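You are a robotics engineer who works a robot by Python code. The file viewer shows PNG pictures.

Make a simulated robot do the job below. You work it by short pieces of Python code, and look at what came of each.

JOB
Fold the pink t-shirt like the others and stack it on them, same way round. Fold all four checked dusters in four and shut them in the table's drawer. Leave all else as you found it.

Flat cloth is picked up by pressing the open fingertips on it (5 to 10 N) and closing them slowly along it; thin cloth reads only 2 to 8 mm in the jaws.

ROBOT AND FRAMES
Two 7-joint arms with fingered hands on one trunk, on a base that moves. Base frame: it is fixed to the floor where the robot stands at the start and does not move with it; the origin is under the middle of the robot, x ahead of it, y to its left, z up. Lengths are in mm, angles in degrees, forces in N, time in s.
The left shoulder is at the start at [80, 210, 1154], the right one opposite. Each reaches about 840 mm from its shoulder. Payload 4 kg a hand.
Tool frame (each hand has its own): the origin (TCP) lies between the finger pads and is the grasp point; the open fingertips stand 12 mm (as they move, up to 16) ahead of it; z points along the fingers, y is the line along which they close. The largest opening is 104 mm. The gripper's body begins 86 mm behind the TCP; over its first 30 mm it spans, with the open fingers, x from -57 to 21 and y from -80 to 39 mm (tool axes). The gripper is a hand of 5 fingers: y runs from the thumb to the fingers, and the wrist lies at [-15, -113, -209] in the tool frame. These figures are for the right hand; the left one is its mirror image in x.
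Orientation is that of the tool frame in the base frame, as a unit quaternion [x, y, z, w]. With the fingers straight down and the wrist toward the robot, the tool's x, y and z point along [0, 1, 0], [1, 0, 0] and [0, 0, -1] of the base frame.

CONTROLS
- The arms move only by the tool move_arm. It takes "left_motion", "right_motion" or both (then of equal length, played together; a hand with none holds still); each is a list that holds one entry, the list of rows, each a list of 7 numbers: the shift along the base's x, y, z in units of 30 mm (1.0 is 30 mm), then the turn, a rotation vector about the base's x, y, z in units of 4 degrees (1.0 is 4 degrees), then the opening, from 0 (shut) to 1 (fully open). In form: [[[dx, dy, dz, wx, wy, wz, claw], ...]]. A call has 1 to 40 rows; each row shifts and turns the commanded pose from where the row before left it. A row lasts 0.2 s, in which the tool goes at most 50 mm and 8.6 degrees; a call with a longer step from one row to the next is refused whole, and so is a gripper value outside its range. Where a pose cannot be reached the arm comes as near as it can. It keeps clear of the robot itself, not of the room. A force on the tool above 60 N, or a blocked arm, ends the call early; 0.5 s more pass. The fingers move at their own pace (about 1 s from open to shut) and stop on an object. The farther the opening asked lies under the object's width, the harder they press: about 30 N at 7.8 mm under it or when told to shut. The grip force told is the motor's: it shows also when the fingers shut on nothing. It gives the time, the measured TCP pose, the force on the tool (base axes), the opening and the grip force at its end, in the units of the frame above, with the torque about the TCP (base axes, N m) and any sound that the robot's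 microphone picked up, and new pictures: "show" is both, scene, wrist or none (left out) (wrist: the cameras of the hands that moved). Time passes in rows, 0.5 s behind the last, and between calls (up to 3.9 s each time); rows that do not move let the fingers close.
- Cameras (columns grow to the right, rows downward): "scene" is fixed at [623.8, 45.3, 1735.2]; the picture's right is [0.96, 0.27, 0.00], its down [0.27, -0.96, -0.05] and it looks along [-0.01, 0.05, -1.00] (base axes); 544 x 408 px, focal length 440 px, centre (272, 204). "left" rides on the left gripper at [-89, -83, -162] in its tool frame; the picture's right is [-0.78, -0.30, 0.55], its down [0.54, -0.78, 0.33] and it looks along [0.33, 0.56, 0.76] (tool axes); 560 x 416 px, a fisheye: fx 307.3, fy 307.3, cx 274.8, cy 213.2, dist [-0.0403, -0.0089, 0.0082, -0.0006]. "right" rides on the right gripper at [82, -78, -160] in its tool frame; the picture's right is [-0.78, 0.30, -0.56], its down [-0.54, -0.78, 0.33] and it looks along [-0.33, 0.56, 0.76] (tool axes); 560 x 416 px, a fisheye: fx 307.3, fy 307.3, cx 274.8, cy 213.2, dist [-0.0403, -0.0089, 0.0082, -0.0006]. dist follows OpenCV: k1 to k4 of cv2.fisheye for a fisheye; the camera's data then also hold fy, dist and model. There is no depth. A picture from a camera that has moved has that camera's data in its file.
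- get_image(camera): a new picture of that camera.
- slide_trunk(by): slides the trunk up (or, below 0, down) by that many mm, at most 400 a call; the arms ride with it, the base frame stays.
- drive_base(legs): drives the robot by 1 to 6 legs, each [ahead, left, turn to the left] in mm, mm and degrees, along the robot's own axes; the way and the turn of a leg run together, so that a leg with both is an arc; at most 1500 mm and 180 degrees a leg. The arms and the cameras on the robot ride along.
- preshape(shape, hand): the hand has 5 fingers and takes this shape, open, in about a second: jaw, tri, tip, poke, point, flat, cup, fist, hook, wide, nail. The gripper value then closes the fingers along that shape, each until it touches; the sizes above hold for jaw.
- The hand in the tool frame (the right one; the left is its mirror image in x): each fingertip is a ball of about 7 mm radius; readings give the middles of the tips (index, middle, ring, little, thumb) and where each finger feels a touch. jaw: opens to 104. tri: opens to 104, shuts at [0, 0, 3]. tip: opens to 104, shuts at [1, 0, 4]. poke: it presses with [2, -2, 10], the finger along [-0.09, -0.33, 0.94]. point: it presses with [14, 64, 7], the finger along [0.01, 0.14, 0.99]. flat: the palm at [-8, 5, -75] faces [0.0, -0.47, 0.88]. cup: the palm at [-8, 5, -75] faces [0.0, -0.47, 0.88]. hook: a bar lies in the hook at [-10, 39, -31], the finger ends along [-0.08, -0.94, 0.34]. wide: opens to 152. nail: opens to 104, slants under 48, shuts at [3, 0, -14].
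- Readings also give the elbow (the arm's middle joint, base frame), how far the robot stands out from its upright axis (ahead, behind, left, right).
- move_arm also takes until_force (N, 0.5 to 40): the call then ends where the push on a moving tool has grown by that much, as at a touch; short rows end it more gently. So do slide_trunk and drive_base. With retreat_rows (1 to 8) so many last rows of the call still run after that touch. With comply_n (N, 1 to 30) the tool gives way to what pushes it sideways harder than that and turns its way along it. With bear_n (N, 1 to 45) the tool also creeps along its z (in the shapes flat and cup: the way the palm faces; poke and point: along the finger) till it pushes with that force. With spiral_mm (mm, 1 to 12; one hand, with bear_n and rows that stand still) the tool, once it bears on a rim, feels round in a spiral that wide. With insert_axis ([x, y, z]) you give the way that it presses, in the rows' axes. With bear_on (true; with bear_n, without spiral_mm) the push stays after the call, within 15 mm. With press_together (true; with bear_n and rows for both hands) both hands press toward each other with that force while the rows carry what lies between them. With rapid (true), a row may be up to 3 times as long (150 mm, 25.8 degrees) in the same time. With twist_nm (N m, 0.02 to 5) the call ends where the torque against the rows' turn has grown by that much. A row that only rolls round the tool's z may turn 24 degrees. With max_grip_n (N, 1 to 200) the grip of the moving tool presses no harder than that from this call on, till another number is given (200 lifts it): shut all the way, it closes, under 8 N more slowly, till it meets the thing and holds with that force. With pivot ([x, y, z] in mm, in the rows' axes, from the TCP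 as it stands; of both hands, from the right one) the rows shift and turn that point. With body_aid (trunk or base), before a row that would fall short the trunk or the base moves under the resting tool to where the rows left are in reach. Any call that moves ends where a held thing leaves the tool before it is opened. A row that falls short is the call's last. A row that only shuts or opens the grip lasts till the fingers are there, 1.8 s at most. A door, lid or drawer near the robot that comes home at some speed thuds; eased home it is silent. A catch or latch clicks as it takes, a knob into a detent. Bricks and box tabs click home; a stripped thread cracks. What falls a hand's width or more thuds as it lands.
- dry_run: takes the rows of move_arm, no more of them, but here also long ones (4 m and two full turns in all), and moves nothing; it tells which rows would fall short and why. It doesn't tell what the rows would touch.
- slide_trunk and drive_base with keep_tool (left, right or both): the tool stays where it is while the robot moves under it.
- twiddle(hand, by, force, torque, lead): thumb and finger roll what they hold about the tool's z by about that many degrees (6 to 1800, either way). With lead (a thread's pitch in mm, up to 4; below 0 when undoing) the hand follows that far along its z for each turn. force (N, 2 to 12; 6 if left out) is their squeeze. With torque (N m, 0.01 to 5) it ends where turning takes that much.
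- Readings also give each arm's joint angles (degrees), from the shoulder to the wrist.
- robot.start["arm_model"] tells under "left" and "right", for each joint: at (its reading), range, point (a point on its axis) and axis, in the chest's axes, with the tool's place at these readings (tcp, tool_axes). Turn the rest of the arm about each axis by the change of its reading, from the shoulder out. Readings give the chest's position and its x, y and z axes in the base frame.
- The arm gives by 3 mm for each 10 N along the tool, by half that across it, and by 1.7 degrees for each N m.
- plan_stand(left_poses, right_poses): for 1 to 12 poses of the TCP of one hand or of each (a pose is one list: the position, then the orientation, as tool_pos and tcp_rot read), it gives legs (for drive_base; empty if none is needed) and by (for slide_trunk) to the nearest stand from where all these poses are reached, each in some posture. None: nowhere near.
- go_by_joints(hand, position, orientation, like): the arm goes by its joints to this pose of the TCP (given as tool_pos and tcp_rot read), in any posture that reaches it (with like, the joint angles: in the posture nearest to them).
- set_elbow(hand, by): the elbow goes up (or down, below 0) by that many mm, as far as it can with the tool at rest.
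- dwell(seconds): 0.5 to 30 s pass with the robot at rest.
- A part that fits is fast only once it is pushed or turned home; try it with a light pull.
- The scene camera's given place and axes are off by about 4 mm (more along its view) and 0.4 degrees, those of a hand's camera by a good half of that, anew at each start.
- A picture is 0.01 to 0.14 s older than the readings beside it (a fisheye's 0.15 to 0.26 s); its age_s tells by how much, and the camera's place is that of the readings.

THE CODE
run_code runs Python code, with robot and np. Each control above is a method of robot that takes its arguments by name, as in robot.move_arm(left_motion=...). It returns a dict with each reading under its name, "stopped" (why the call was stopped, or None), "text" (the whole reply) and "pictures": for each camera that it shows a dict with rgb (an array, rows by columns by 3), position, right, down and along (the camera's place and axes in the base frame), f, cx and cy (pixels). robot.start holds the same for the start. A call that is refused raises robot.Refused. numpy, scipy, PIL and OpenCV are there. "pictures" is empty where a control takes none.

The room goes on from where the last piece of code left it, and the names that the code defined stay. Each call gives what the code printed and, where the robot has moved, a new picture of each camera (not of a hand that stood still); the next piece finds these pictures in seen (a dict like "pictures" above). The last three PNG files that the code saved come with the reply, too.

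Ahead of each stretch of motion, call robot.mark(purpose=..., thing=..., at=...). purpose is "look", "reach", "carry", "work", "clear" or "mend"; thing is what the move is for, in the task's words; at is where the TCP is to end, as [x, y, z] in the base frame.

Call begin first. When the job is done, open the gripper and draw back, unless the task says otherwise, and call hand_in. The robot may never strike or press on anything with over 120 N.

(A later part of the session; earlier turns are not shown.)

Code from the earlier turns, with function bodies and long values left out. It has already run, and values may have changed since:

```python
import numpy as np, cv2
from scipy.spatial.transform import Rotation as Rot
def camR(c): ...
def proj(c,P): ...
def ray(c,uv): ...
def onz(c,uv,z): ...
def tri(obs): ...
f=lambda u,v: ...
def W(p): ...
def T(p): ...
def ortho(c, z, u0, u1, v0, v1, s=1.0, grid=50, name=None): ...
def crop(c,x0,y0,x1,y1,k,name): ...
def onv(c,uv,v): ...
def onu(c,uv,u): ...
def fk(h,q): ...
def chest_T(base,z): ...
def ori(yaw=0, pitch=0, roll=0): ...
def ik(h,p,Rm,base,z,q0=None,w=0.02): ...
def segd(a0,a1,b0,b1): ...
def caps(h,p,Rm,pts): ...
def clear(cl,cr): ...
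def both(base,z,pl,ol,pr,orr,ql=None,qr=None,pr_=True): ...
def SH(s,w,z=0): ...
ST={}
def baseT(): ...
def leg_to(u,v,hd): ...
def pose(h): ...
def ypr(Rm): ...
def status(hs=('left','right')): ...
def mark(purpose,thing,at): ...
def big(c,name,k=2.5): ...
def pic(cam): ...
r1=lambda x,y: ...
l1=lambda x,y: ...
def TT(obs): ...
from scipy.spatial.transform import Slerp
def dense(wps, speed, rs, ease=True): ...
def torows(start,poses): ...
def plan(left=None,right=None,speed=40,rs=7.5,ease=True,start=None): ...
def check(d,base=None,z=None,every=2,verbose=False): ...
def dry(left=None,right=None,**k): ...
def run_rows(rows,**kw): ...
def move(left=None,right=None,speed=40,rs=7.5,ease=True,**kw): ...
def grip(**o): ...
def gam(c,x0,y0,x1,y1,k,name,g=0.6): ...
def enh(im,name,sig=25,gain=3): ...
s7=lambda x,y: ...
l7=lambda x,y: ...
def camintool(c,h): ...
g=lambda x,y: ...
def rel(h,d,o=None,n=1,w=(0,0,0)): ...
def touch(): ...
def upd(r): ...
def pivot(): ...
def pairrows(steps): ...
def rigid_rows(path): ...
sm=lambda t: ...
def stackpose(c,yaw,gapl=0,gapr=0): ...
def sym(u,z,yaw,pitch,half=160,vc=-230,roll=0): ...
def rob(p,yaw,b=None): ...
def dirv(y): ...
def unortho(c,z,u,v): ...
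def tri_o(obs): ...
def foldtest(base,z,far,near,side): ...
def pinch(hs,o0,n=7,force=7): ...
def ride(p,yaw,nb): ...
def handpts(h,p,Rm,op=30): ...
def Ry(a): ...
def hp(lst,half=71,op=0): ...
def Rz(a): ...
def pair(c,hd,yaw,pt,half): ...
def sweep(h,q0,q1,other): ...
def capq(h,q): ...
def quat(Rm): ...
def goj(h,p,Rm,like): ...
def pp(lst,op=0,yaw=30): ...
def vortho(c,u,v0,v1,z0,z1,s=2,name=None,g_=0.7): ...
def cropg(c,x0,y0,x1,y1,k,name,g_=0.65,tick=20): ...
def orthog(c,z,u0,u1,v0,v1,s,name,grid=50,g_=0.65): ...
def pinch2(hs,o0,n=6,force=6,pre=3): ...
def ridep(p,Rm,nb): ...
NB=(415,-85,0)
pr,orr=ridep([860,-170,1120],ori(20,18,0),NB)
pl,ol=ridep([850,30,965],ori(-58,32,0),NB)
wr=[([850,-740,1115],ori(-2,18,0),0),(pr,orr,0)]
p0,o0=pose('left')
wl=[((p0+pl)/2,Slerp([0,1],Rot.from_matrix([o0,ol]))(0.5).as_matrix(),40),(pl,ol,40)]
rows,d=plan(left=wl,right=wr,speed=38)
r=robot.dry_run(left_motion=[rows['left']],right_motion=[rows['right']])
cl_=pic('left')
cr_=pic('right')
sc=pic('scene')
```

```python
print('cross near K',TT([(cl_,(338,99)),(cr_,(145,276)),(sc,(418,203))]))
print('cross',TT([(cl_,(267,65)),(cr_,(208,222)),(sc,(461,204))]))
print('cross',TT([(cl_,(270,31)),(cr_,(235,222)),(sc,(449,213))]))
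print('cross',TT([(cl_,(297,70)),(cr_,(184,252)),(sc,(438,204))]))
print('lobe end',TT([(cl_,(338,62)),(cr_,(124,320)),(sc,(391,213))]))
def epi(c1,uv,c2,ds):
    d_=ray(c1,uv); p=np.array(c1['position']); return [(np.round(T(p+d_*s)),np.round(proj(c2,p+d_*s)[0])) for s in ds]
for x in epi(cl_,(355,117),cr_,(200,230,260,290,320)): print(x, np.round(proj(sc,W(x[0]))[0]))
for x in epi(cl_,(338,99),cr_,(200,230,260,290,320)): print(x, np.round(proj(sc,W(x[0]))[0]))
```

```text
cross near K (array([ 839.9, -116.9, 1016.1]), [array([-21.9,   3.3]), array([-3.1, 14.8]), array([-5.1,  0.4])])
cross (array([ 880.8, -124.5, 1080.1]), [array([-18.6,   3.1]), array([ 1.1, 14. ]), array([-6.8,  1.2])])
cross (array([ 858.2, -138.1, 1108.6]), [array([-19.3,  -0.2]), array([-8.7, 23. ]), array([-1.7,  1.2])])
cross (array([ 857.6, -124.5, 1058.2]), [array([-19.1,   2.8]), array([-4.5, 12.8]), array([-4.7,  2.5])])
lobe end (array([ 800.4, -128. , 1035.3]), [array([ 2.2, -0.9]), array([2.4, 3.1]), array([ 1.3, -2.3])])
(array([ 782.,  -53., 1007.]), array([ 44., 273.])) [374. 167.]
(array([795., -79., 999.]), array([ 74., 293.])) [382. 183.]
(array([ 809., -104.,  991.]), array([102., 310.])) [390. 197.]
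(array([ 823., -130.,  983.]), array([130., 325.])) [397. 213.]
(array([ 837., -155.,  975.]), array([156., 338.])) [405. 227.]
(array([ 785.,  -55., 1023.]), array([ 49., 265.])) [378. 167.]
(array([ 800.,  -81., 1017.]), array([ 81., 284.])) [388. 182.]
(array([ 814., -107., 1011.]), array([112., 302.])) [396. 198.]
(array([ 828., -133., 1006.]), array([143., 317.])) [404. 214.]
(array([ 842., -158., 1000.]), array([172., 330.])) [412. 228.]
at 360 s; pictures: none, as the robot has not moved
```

```python
def tips(h):
    p,Rm=pose(h); return [p+Rm@np.array(x) for x in ST[h+'_fingertips']]
for t_ in tips('right'): print(np.round(t_),np.round(proj(cl_,W(t_))[0]),np.round(proj(cr_,W(t_))[0]),np.round(proj(sc,W(t_))[0]))
def episet(c1,uv,others,ds):
    d_=ray(c1,uv); p=np.array(c1['position']); print('ray',uv)
    for s in ds: q=p+d_*s; print('  ',np.round(T(q)),[np.round(proj(c,q)[0]) for c in others])
episet(cl_,(297,70),[cr_,sc],(250,265,280,295))
episet(cl_,(267,65),[cr_,sc],(250,265,280,295,310))
episet(cl_,(233,95),[cr_,sc],(280,295,310,325))
episet(cl_,(303,109),[cr_,sc],(250,265,280,295))
```

```text
[ 871. -157. 1118.] [247.  27.] [263. 249.] [460. 227.]
[ 867. -176. 1119.] [258.  21.] [282. 272.] [458. 241.]
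[ 869. -194. 1119.] [265.  18.] [302. 289.] [460. 254.]
[ 873. -208. 1133.] [261.  10.] [331. 290.] [468. 265.]
[ 860. -164. 1123.] [254.  16.] [269. 262.] [454. 233.]
ray (297, 70)
   [ 822.  -96. 1051.] [array([120., 266.]), array([408., 189.])]
   [ 829. -109. 1051.] [array([139., 274.]), array([413., 197.])]
   [ 837. -122. 1050.] [array([157., 281.]), array([418., 205.])]
   [ 845. -134. 1049.] [array([175., 288.]), array([424., 213.])]
ray (267, 65)
   [ 835.  -87. 1069.] [array([131., 236.]), array([420., 182.])]
   [ 844. -100. 1070.] [array([151., 242.]), array([426., 190.])]
   [ 852. -112. 1070.] [array([170., 249.]), array([432., 198.])]
   [ 861. -124. 1071.] [array([188., 255.]), array([438., 206.])]
   [ 870. -136. 1071.] [array([206., 260.]), array([445., 213.])]
ray (233, 95)
   [ 884.  -86. 1068.] [array([171., 207.]), array([451., 180.])]
   [ 894.  -97. 1068.] [array([188., 211.]), array([459., 187.])]
   [ 904. -107. 1069.] [array([204., 215.]), array([466., 194.])]
   [ 915. -118. 1069.] [array([219., 219.]), array([473., 201.])]
ray (303, 109)
   [ 833.  -85. 1023.] [array([113., 263.]), array([409., 184.])]
   [ 842.  -97. 1021.] [array([129., 270.]), array([414., 191.])]
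   [ 851. -109. 1018.] [array([144., 276.]), array([420., 198.])]
   [ 859. -121. 1016.] [array([159., 282.]), array([425., 206.])]
at 360 s; pictures: none, as the robot has not moved
```

```python
wr=[([985,-215,1075],Ry(12)@ori(70,0,0),0),([975,-205,1000],Ry(15)@ori(82,0,0),0),([880,-180,900],Ry(20)@ori(82,0,0),0),([790,-160,838],Ry(20)@ori(80,0,0),0)]
rows,d=plan(right=wr,speed=[38,34,34,30]); check(d,verbose=False)
r=robot.dry_run(right_motion=[rows['right']]); print(r['text'][:300])
```

```text
rows 18 clear (130, ('fing', 'hand'), 14) {'right': {'err': 0, 'elbz': 926, 'umax': 1034, 'vmin': -415, 'wristtop': 1349, 'q': [15, -9, -19, 114, 33, -79, -82]}}
every row is in reach
right fingertips at the last pose, as now bent (base frame): [[795.0, 102.0, 831.0], [812.0, 95.0, 839.0], [828.0, 92.0, 847.0], [837.0, 96.0, 864.0], [798.0, 90.0, 839.0]]
at 360 s; pictures: scene
```

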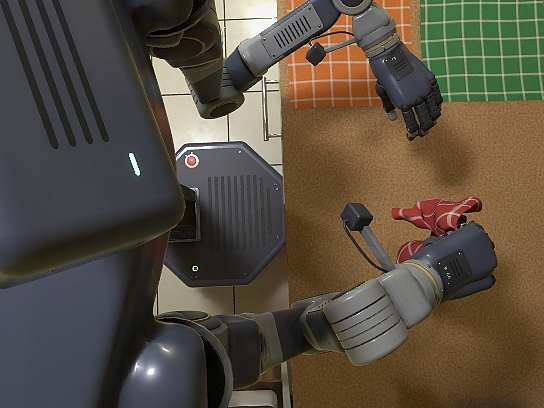

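```python
wr=[([975,-215,1040],Ry(14)@ori(68,0,0),0),([965,-205,990],Ry(16)@ori(82,0,0),0),([875,-180,895],Ry(20)@ori(82,0,0),0),([790,-160,836],Ry(20)@ori(80,0,0),0)]
move(right=wr,speed=[38,32,34,30]); status(['right'])
sc=pic('scene'); ortho(sc,805,640,1120,-380,100,1.8,grid=50,name='o1.png')
```

```text
>> right joints allow a turn about the tool's z of: [40.0, -240.0]
t 363.4 stopped None base [416.3 -88.4   0. ] chest z 1225.2
  right [ 790.8 -161.5  835.6] ypr [ 80.5   3.3 -19.6] w 0.0 g 30.2 F [-0.2 -2.  -1.6] q [ 20 -10 -22 115  33 -80 -84] elb [ 428.1 -279.2  934. ]
at 363 s; pictures: scene, right, o1.png
```

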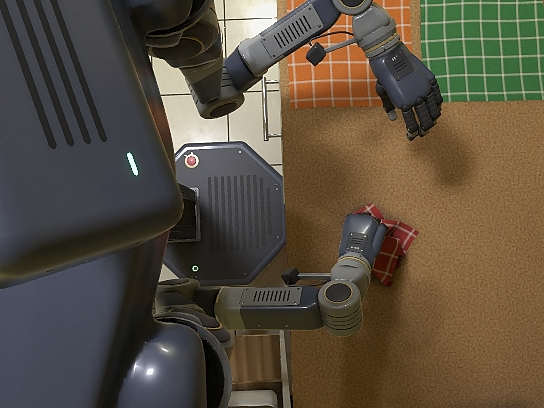

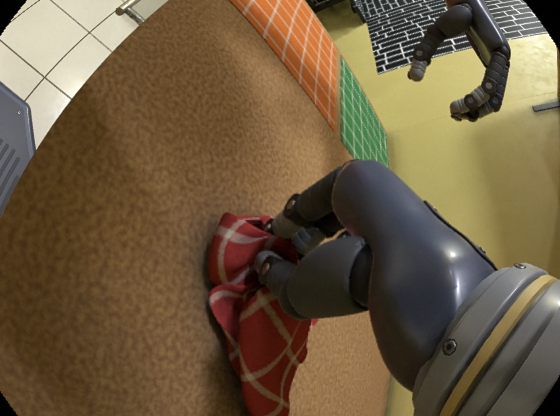

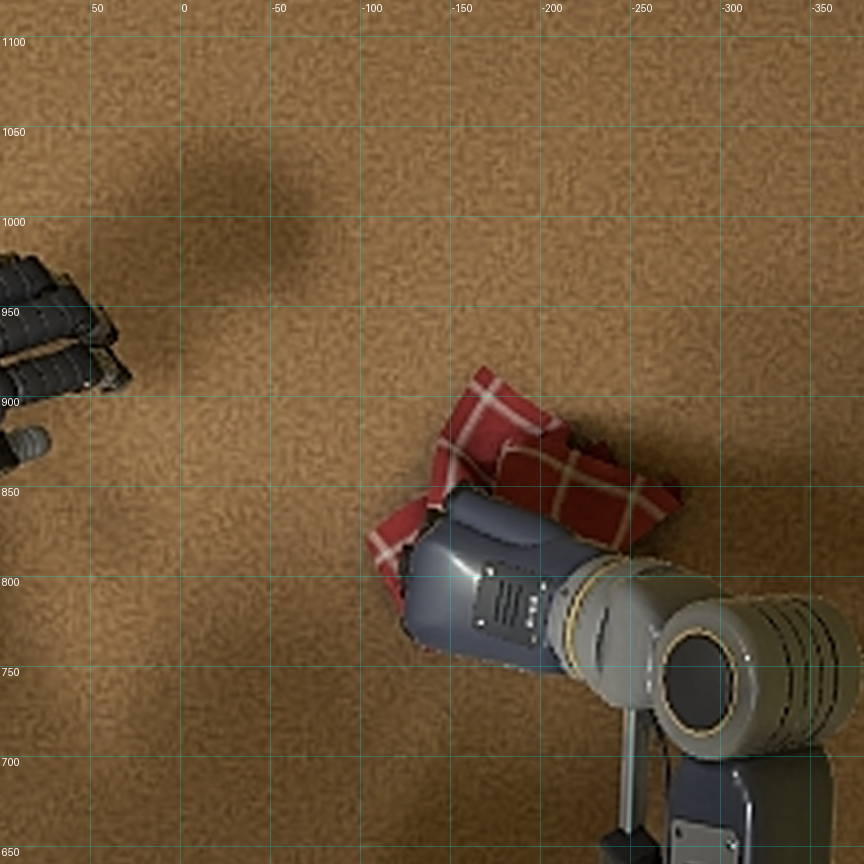

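```python
mark('clear','red duster',[800,-320,950])
rows={'right':rel('right',[0,0,0],45)+rel('right',[0,0,10],50)}; run_rows(rows)
move(right=[([790,-185,900],Ry(18)@ori(72,0,0),45),([800,-320,950],ori(45,15,0),40)],speed=[30,42]); status(['right'])
sc=pic('scene'); ortho(sc,805,680,1000,-340,-20,2.8,grid=50,name='o1.png')
```

```text
>> right joints allow a turn about the tool's z of: [40.0, -240.0]
  >> right joints allow a turn about the tool's z of: [110.0, -190.0]
t 367.0 stopped None base [416.3 -88.4   0. ] chest z 1225.2
  right [ 800.2 -321.2  950.3] ypr [45.  15.4  0.1] w 40.3 g 0.0 F [-1.  -0.3 -1. ] q [  39    8   -1  120   56 -107  -56] elb [ 514.2 -309.   925. ]
at 367 s; pictures: scene, right, o1.png
```

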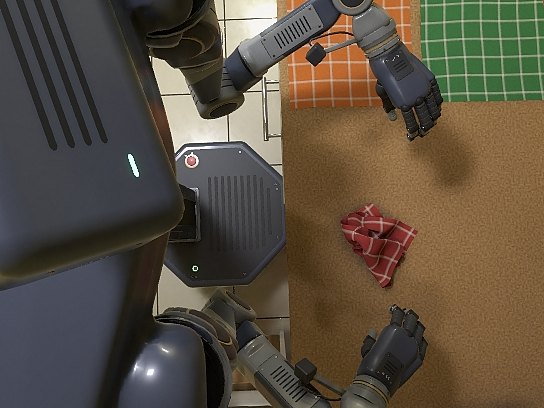

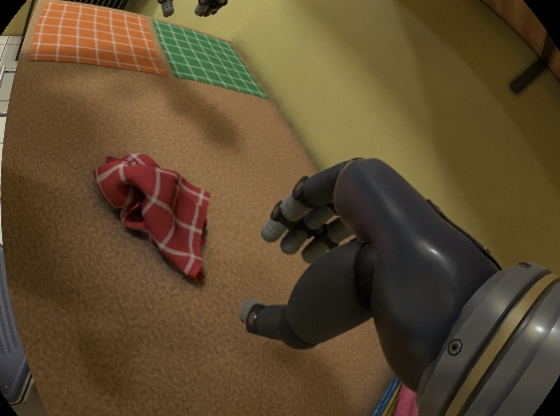

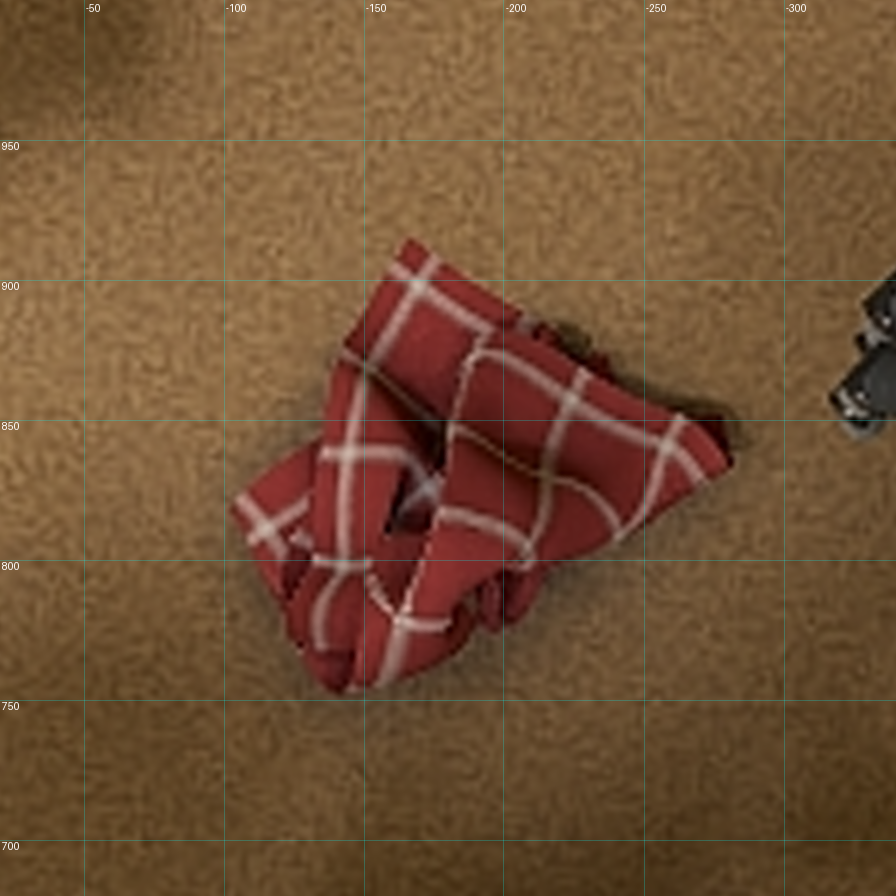

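```python
cl_=pic('left'); cr_=pic('right')
print(proj(cl_,W([915,-166,803])),proj(cr_,W([915,-166,803])))
cropg(cr_,85,140,225,290,6,'o1.png',g_=0.7)
x,y=proj(cl_,W([840,-180,815]))[0].astype(int); cropg(cl_,x-70,y-55,x+70,y+55,6.5,'o2.png',g_=0.7)
```

```text
[[376.5 234.7]] [[209.7 193.1]]
at 367 s; pictures: o1.png, o2.png
```

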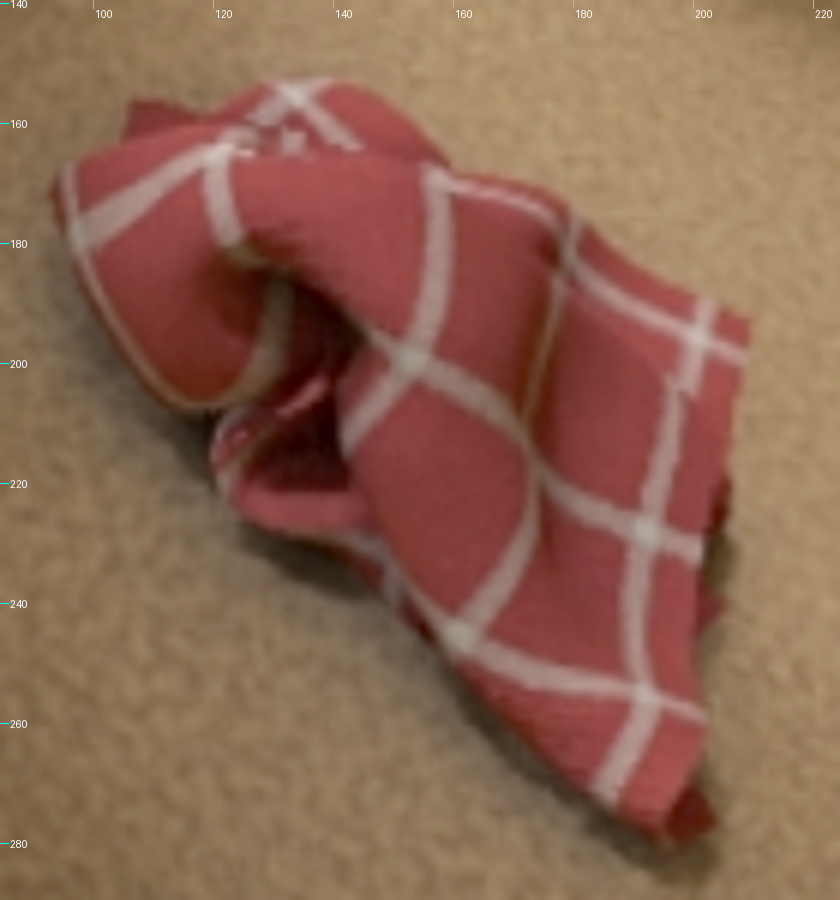

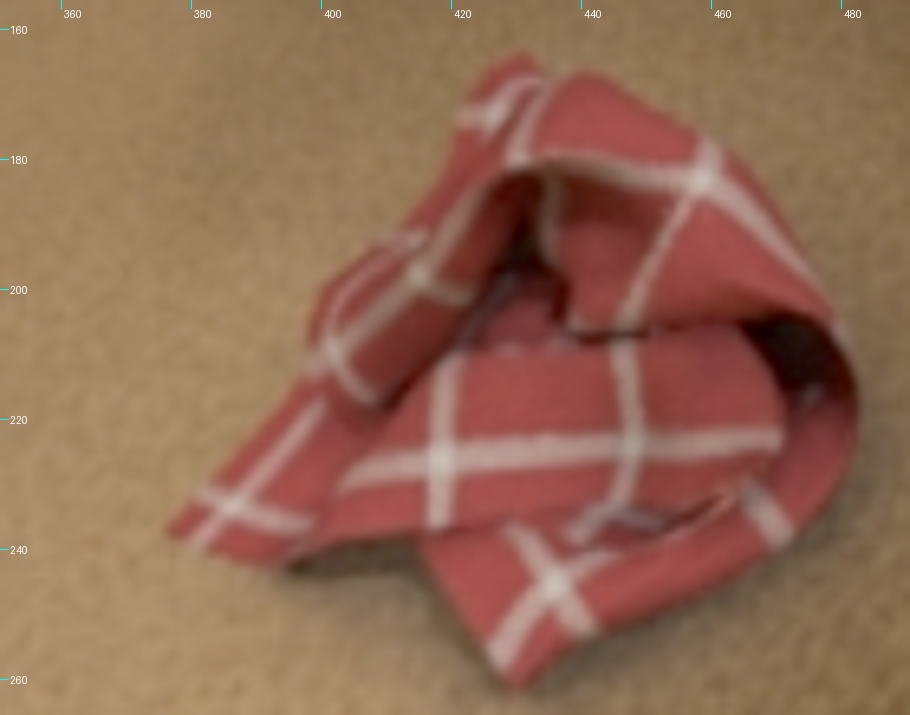

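```python
A,res=TT([(cl_,(376,237.5)),(cr_,(209.5,192.5))]); print(A,res, TT([(cl_,(386,233.5)),(cr_,(201,196))]))
mark('reach','corner of the red duster',[894,-168,812])
orr=ori(15,0,0); C=np.array([A[0],A[1],0])-21*np.array([np.cos(np.radians(10)),np.sin(np.radians(10)),0])+[0,2,0]; print(C)
move(right=[([880,-215,920],ori(22,4,0),30),(C+[2,0,865],orr,30),(C+[0,0,815],orr,30)],speed=[42,32,20])
pinch(('right',),{'right':30},n=7,force=7)
cr_=pic('right'); cropg(cr_,170,160,390,380,4,'o1.png',g_=0.7)
```

```text
[ 916.9 -163.5  800.4] [array([-0.2, -0.1]), array([-0.2,  0.1])] (array([ 901. , -167.9,  800.1]), [array([-0., -0.]), array([-0.,  0.])])
[ 896.2 -165.1    0. ]
  >> right joints allow a turn about the tool's z of: [180.0, -190.0]
  >> right joints allow a turn about the tool's z of: [180.0, -190.0]
t 370.4 stopped None base [416.3 -88.4   0. ] chest z 1225.3
  right [ 896.4 -163.9  812.1] ypr [15.  -0.1  0.1] w 29.5 g 0.0 F [-0.8  0.2  8.6] q [  6   8 -25  97   0 -68   5] elb [ 523.3 -306.7  926. ]
  >> right joints allow a turn about the tool's z of: [180.0, -190.0] | stopped in row 3 (right hand): the held thing left the tool; the commanded pose is now the measured one
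t 371.6 stopped stopped in row 3 (right hand): the held thing left the tool; the commanded pose is now the measured one base [416.3 -88.4   0. ] chest z 1225.2
  right [ 897.  -163.8  809.8] ypr [15.  -0.1  0.1] w 11.2 g 26.6 F [ 0.3 -2.   2.2] q [  6   8 -25  97   0 -68   5] elb [ 521.1 -307.   926. ]
{'right': [[7.3, 8.8, 2.0], [-10.8, 8.6, 0.6], [-26.6, 10.4, 0.1], [-42.7, 11.4, -12.4], [0.9, 5.0, -3.8]]}
at 372 s; pictures: scene, right, o1.png
```

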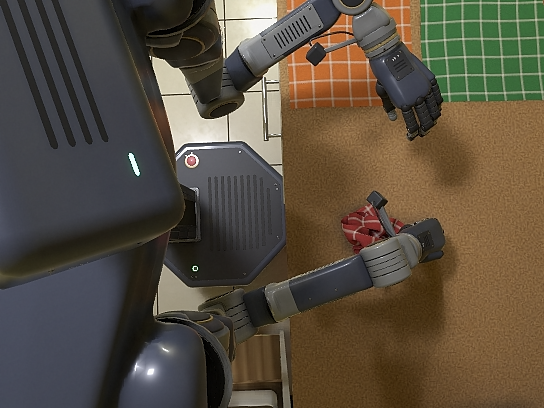

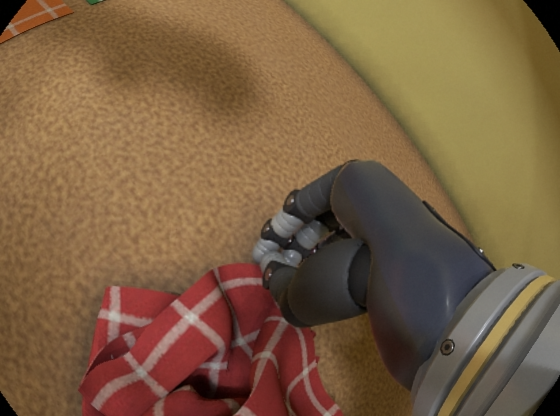

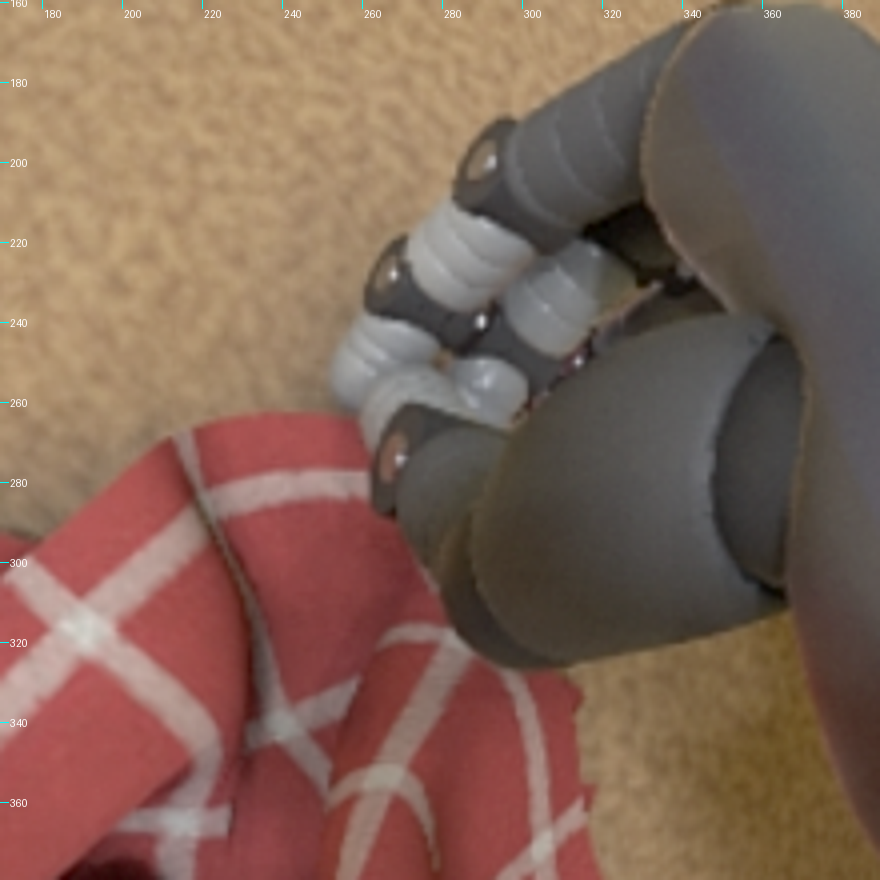

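```python
for k_,v_ in ST.items():
    if k_.startswith('right') or 'touch' in k_: print(k_,v_)
r=robot.get_image(camera='left'); print(r['text'][:1500]); cl_=r['pictures']['left']
x,y=proj(cl_,W([860,-170,815]))[0].astype(int); cropg(cl_,x-70,y-65,x+70,y+45,6.5,'o2.png',g_=0.7)
```

```text
right_tool_pos [904.1, 118.2, 809.8]
right_tcp_rot [0.479, 0.878, 0.0, -0.001]
right_ft_force [0.9, -1.8, 2.2]
right_wrist_torque [0.17, -0.08, 0.06]
right_width 11.2
right_grip_force 26.6
right_shape jaw
right_fingertips [[7.3, 8.8, 2.0], [-10.8, 8.6, 0.6], [-26.6, 10.4, 0.1], [-42.7, 11.4, -12.4], [0.9, 5.0, -3.8]]
right_joint angles [5.6, 7.9, -24.8, 97.3, 0.2, -67.5, 5.3]
right_elbow [590.0, -133.0, 926.0]
right joints allow a turn about the tool's z of [180.0, -190.0]
right_mean force [-0.63, -0.42, 4.36]
right hand out of reach, approached as far as the arm can row 5 (row 5: joint 1, 5 at its end (1 is at the shoulder); short by 22.0 mm and 7.0 degrees)
taken
at 372 s; pictures: o2.png
```

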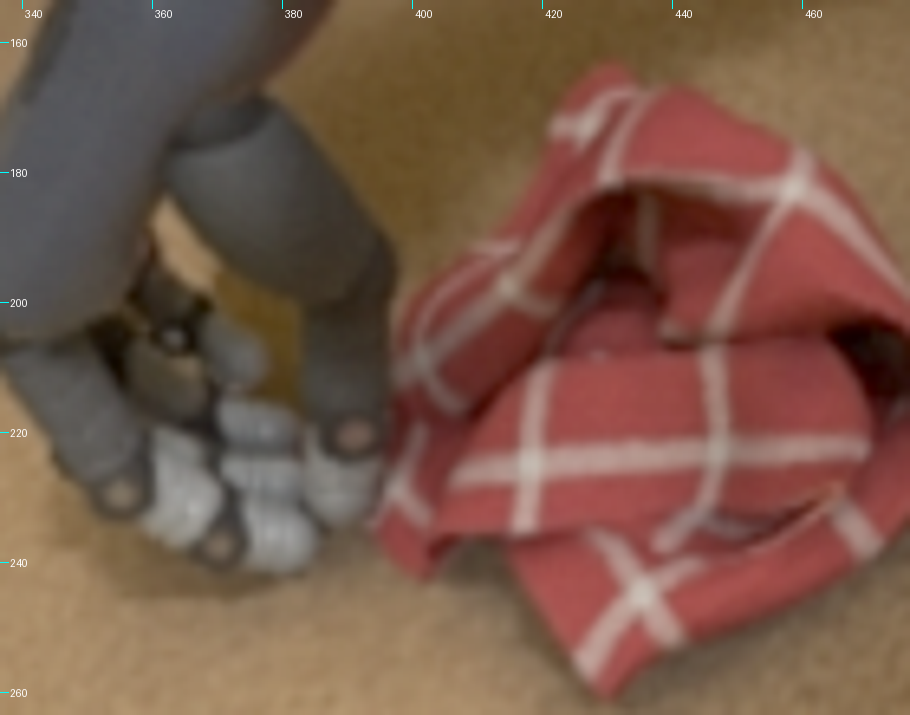

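```python
mark('mend','corner of the red duster',[935,-200,890])
move(right=[([903,-165,835],orr,20),([940,-205,885],ori(30,0,0),50)],speed=[18,34]); status(['right']); print(ST['right_fingertips'])
sc=pic('scene'); ortho(sc,805,680,1000,-340,-20,2.8,grid=50,name='o1.png')
cl_=pic('left'); cr_=pic('right')
x,y=proj(cl_,W([850,-170,815]))[0].astype(int); cropg(cl_,x-70,y-55,x+70,y+55,6.5,'o2.png',g_=0.7)
orthog(cr_,805,740,960,-300,-80,4,'o3.png',grid=25,g_=0.8)
```

```text
>> right joints allow a turn about the tool's z of: [200.0, -170.0]
t 373.8 stopped None base [416.3 -88.4   0. ] chest z 1225.2
  right [ 939.1 -205.1  884. ] ypr [30.3 -0.4  0.1] w 49.0 g 0.1 F [-0.1  0.8 -0.1] q [ 12  23 -20  96  20 -82 -18] elb [ 593.4 -323.9  941. ]
[[6.1, 32.1, 3.7], [-10.9, 32.1, 4.0], [-27.5, 32.5, 0.4], [-43.3, 35.5, -12.7], [0.0, -32.7, 3.1]]
at 374 s; pictures: scene, right, o1.png, o2.png, o3.png
```

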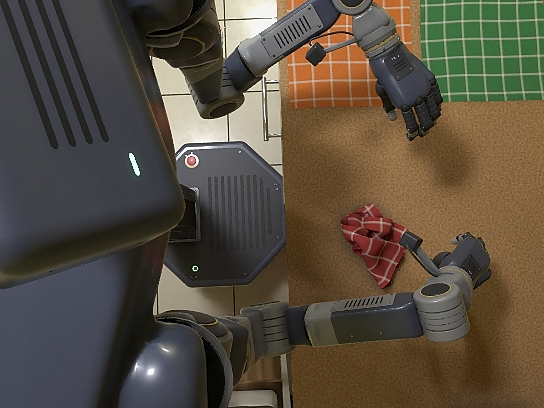

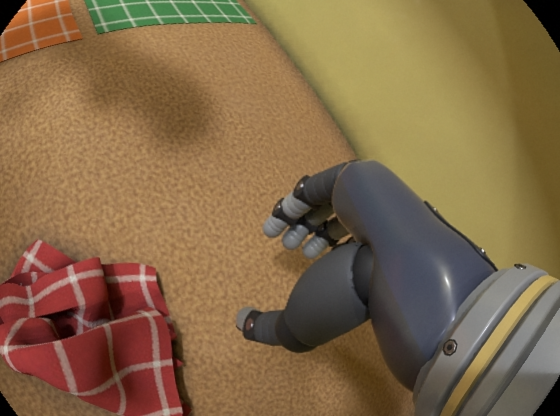

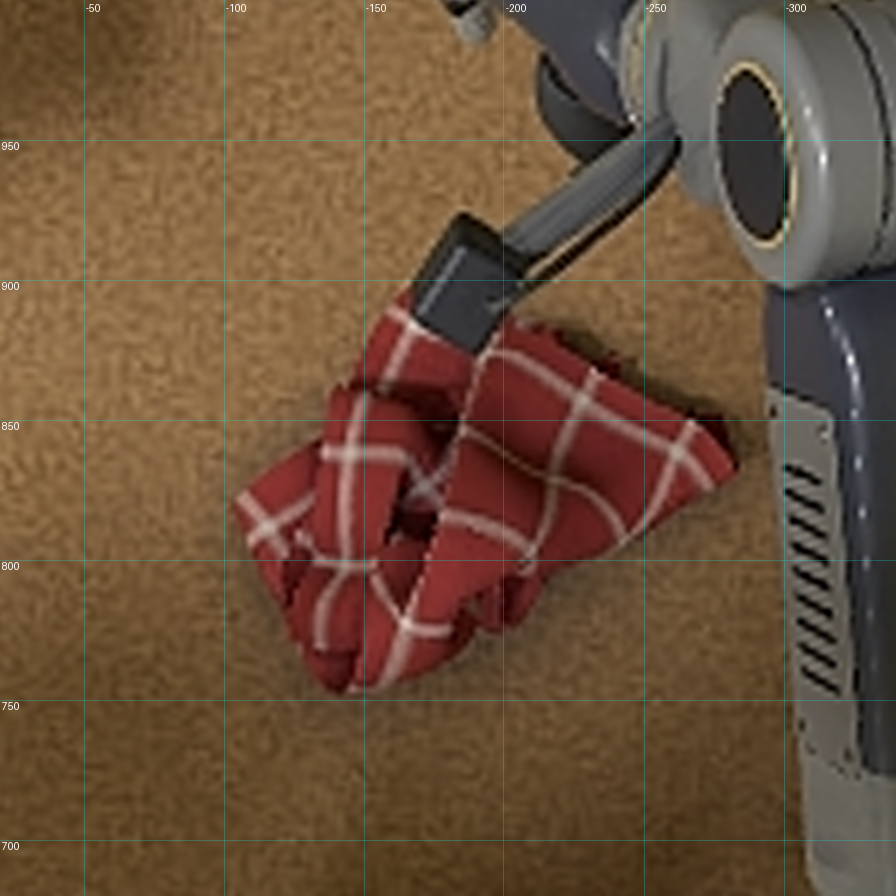

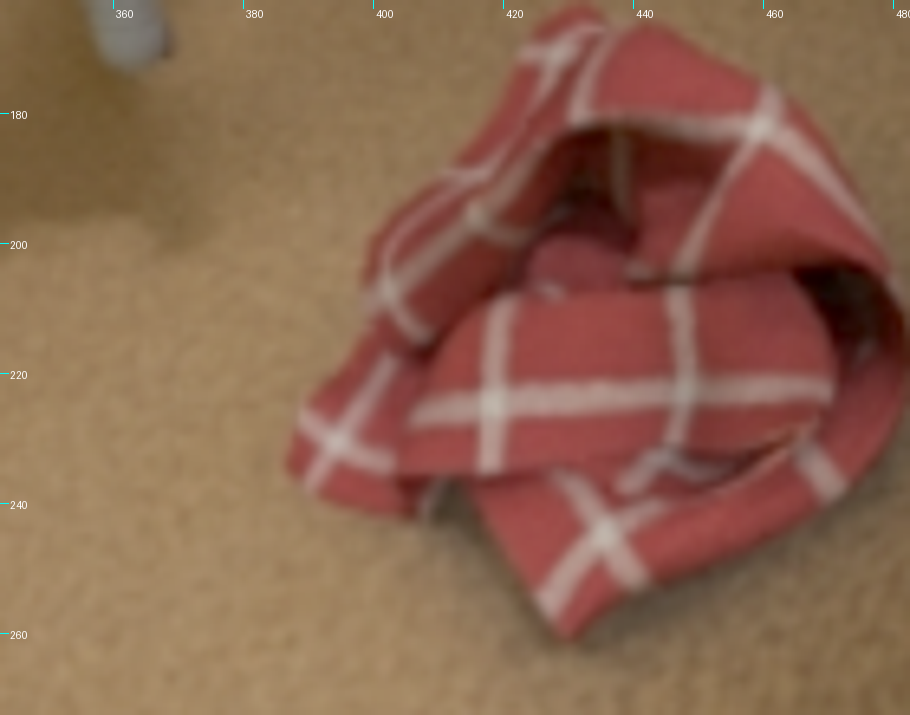

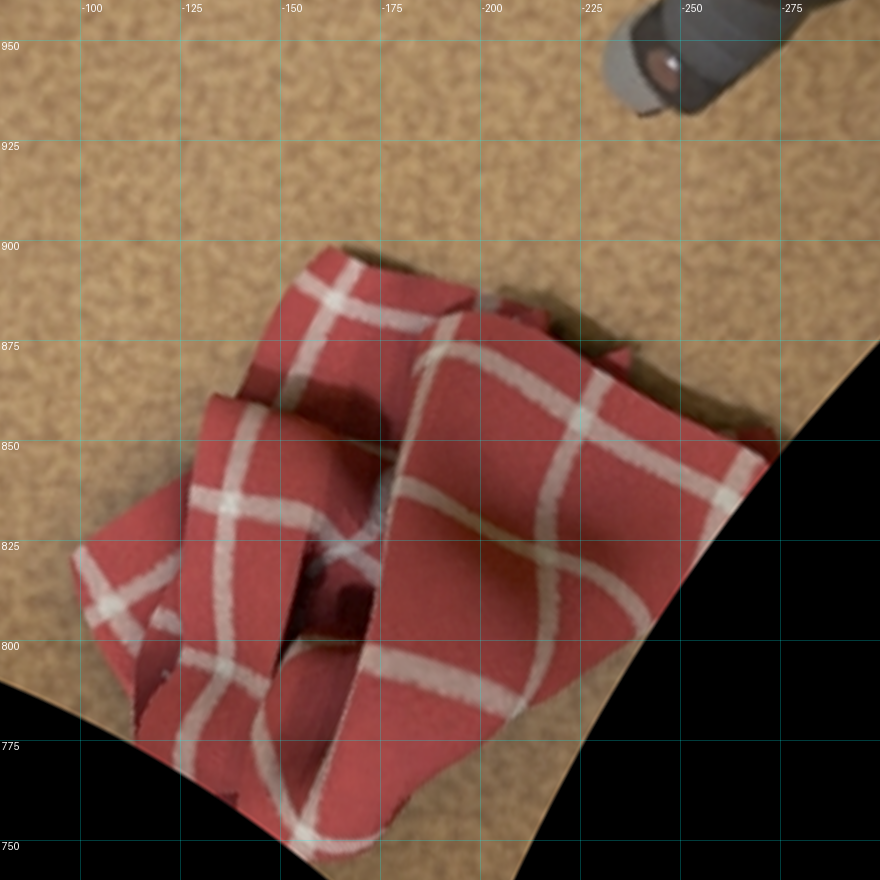

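```python
def thumb_tcp(pt,yaw,pitch,op=6,z=815.5):
    Rm=ori(yaw,pitch,0); off=Rm@np.array([0,-(op/2+8),3]); return np.array([pt[0]-off[0],pt[1]-off[1],z]),Rm
pl,ol=thumb_tcp((812,-107),-80,27); pr,orr=thumb_tcp((881,-161),80,22)
print(pl,pr)
wl=[(pl+[-3,22,50],ol,6),(pl+[0,0,5],ol,6)]; wr=[(pr+[6,0,50],orr,6),(pr+[0,0,5],orr,6)]
rows,d=plan(left=wl,right=wr,speed=[36,18]); check(d,every=1)
a_=handpts('left',pl,ol,6); b_=handpts('right',pr,orr,6); print(min(np.linalg.norm(p-q)-r1-r2 for p,r1 in a_ for q,r2 in b_))
r=robot.dry_run(left_motion=[rows['left']],right_motion=[rows['right']]); print(r['text'][:400])
```

```text
[ 813.5 -115.3  815.5] [ 882.6 -152.1  815.5]
rows 12 clear (11, ('hand', 'hand'), 11) {'left': {'err': 0, 'elbz': 925, 'umax': 890, 'vmin': -142, 'wristtop': 1137, 'q': [-8, 5, 0, 87, 62, -75, -80]}, 'right': {'err': 0, 'elbz': 936, 'umax': 995, 'vmin': -395, 'wristtop': 1151, 'q': [19, 19, -18, 75, 64, -84, -83]}}
19.722476785341556
every row is in reach
left fingertips at the last pose, as now bent (base frame): [[817.0, 113.0, 829.0], [832.0, 121.0, 829.0], [846.0, 130.0, 832.0], [857.0, 140.0, 844.0], [799.0, 160.0, 805.0]]
right fingertips at the last pose, as now bent (base frame): [[877.0, 155.0, 829.0], [894.0, 158.0, 829.0], [911.0, 158.0, 833.0], [926.0, 159.0, 845.0], [891.0, 96.0, 805.0]]
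at 374 s; pictures: scene
```

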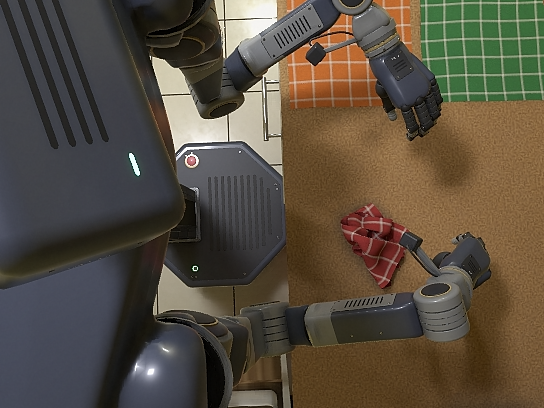

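```python
mark('reach','two corners of the red duster',pl)
run_rows(rows); status()
r=grip(left=[6]*3,right=[6]*3,bear_n=4); print(r['text'])
```

```text
>> left joints allow a turn about the tool's z of: [160.0, -200.0] | right joints allow a turn about the tool's z of: [180.0, -120.0]
t 376.8 stopped None base [416.3 -88.4   0. ] chest z 1225.2
  left [ 813.2 -115.7  819.9] ypr [-79.8  27.2  -0.3] w 5.9 g 0.1 F [ 0.9 -2.8 -0.1] q [ -8   3  -1  89  63 -74 -80] elb [495.8 124.4 925. ]
  right [ 883.2 -152.7  820.4] ypr [79.9 22.4 -0.1] w 5.5 g 0.1 F [ 1.4 -0.6  0.8] q [ 20  18 -17  77  64 -85 -83] elb [ 565.6 -325.5  933.1]
  >> left joints allow a turn about the tool's z of: [160.0, -200.0] | right joints allow a turn about the tool's z of: [180.0, -120.0]
t: 377.9
left_tool_pos: [810.9, 136.8, 816.5]
left_tcp_rot: [0.943, 0.235, 0.057, 0.228]
left_ft_force: [0.1, 0.2, 4.0]
left_mean force: [0.68, -1.05, 2.08]
left_wrist_torque: [0.72, 0.56, 0.09]
left_width: 6.2
left_grip_force: 0.1
left_shape: jaw
left_fingertips: [[-6.0, 9.3, 3.8], [11.3, 9.7, 3.2], [27.0, 11.2, 0.5], [43.0, 13.1, -12.2], [0.6, -9.7, 2.5]]
left_joint angles: [-8.2, 3.5, -0.8, 87.8, 62.7, -73.5, -80.4]
left_elbow: [435.0, 270.0, 925.0]
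right_tool_pos: [887.0, 126.8, 816.9]
right_tcp_rot: [-0.066, 0.979, 0.194, -0.012]
right_ft_force: [1.5, -1.2, 1.0]
right_mean force: [1.54, -0.42, 0.5]
right_wrist_torque: [-0.1, 0.17, 0.0]
right_width: 5.5
right_grip_force: 0.1
right_shape: jaw
right_fingertips: [[5.7, 9.5, 4.6], [-11.2, 9.7, 4.5], [-28.2, 10.1, 0.5], [-43.3, 11.3, -12.1], [0.3, -10.2, 3.7]]
right_joint angles: [19.2, 17.5, -17.4, 76.0, 64.1, -84.5, -83.6]
right_elbow: [638.0, -137.0, 934.0]
left joints allow a turn about the tool's z of: [160.0, -200.0]
right joints allow a turn about the tool's z of: [180.0, -120.0]
trunk travel left (down, up): [-600.0, 240.0]
robot x, y, heading: [423.4, 43.2, 17.8]
stands out: [520.0, 270.0, 280.0, 300.0]
chest position: [426.8, 46.3, 1225.3]
chest axes: [[0.9512, 0.3085, -0.0015], [-0.3085, 0.9512, 0.0], [0.0014, 0.0005, 1.0]]
at 378 s; pictures: scene, right, left
```

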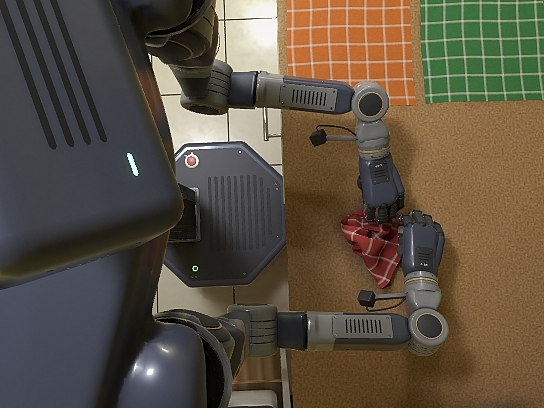

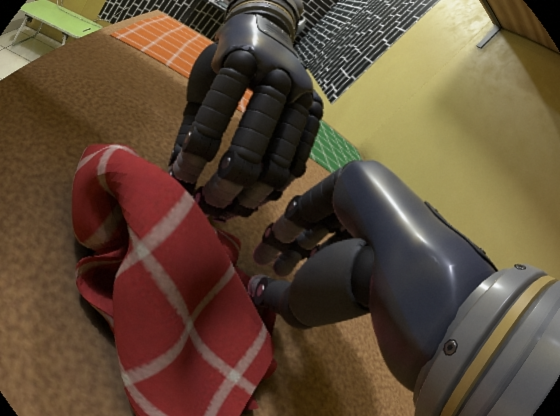

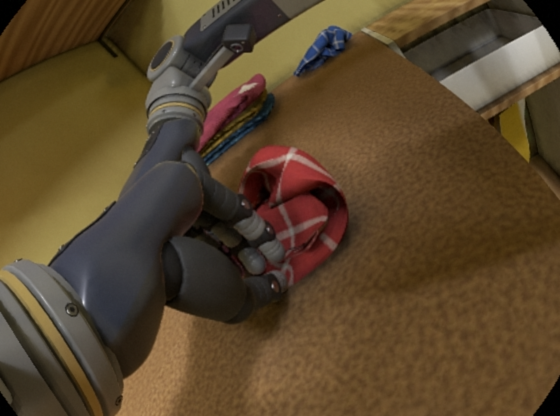

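```python
mark('work','spread the red duster',[791,-38,816])
rows={'left':rel('left',[0,0,0],n=3)+rel('left',[-22,80,0],n=6),'right':rel('right',[0,0,0],n=3)+rel('right',[82,-12,0],n=6)}
run_rows(rows,bear_n=5); status()
sc=pic('scene'); ortho(sc,805,680,1040,-340,40,2.4,grid=50,name='o1.png')
```

```text
>> left joints allow a turn about the tool's z of: [240.0, -140.0] | right joints allow a turn about the tool's z of: [250.0, -60.0]
t 380.2 stopped None base [416.3 -88.5  -0.1] chest z 1225.4
  left [794.8 -50.9 806.2] ypr [-80.1  27.8   0.3] w 7.4 g 0.1 F [  2.3 -12.2  16.8] q [ -1  -1   6  89  65 -85 -90] elb [474.  121.9 926. ]
  right [ 964.8 -162.   816.5] ypr [79.9 22.5 -0. ] w 5.3 g 0.1 F [-4.7  0.1  5.1] q [ 15  34 -16  53  69 -81 -89] elb [ 646.1 -339.8  967. ]
at 380 s; pictures: scene, right, left, o1.png
```

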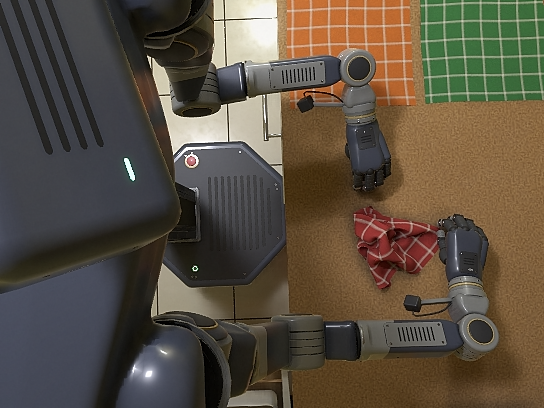

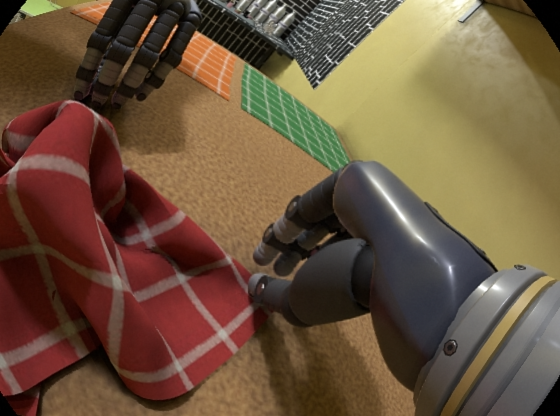

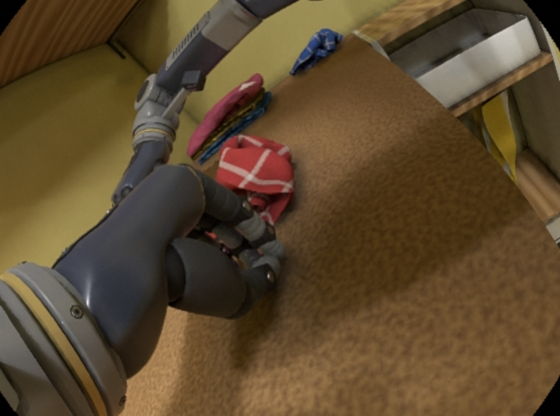

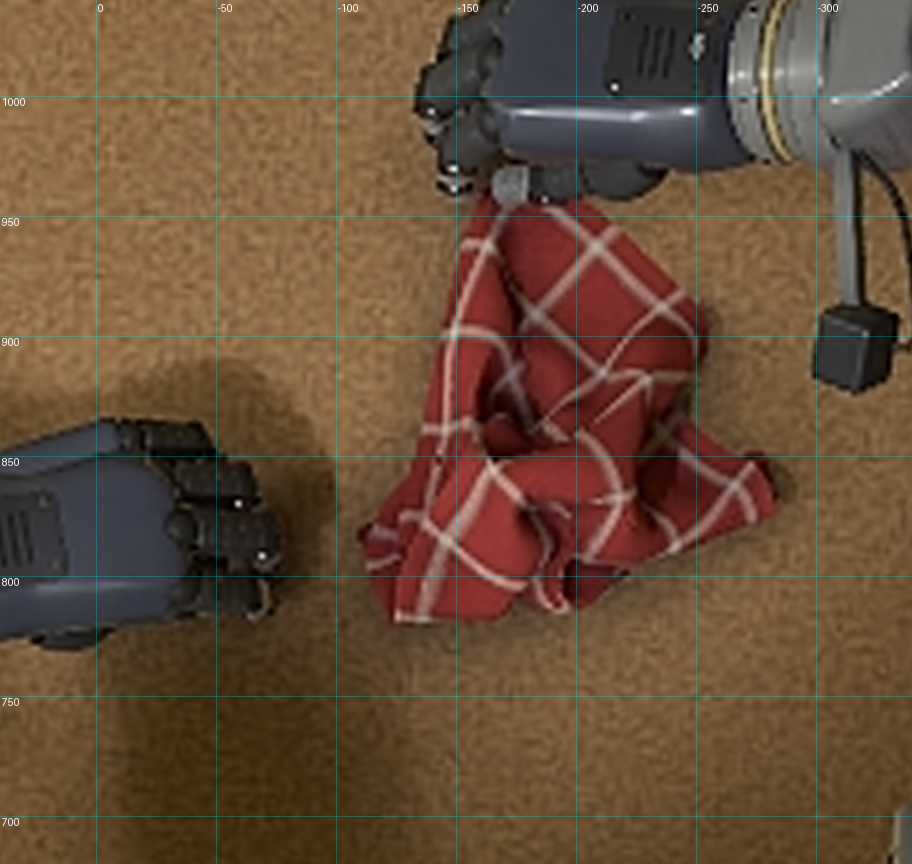

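```python
mark('reach','corner of the red duster',[932,-187,812])
orr=ori(21,1.5,0)
wl=[([795,-48,850],ol,20),([810,0,900],ori(-60,22,0),40),([815,10,905],ori(-58,22,0),50)]
wr=[([966,-162,848],ori(70,18,0),30),([934,-186,858],orr,52),([932,-187,816],orr,52)]
move(left=wl,right=wr,speed=[22,34,20]); status()
r=grip(right=[52]*4,bear_n=8); status(['right']); print(ST['right_fingertips']); print([l for l in r['text'].split('\n') if 'touch' in l or 'feel' in l])
cr_=pic('right'); cropg(cr_,150,140,390,400,3.4,'o1.png',g_=0.7)
```

```text
>> left joints allow a turn about the tool's z of: [260.0, -130.0] | right joints allow a turn about the tool's z of: [180.0, -170.0]
t 383.0 stopped None base [416.3 -88.4   0. ] chest z 1225.2
  left [814.   14.7 896.9] ypr [-57.9  21.3  -0.2] w 47.0 g 0.1 F [ 0.4 -3.1 -0.1] q [  3  -3  10 114  54 -85 -62] elb [462.3 118.3 927. ]
  right [ 932.3 -186.2  813.2] ypr [20.9  1.1 -0.1] w 51.1 g 0.1 F [-1.3  0.2 -0.2] q [  7  13 -20  92  10 -66  -8] elb [ 547.7 -309.2  929. ]
  >> right joints allow a turn about the tool's z of: [180.0, -170.0]
t 384.0 stopped None base [416.3 -88.4   0. ] chest z 1225.3
  right [ 932.8 -185.9  812.2] ypr [21.   1.1 -0.1] w 52.4 g 0.0 F [-1.4 -0.9  8.1] q [  7  13 -20  91  10 -66  -8] elb [ 549.9 -308.9  929. ]
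[[6.6, 33.1, 2.7], [-10.7, 33.2, 3.9], [-27.8, 33.5, -0.2], [-42.7, 34.9, -11.4], [-0.5, -34.8, 4.1]]
[]
at 384 s; pictures: scene, right, left, o1.png
```

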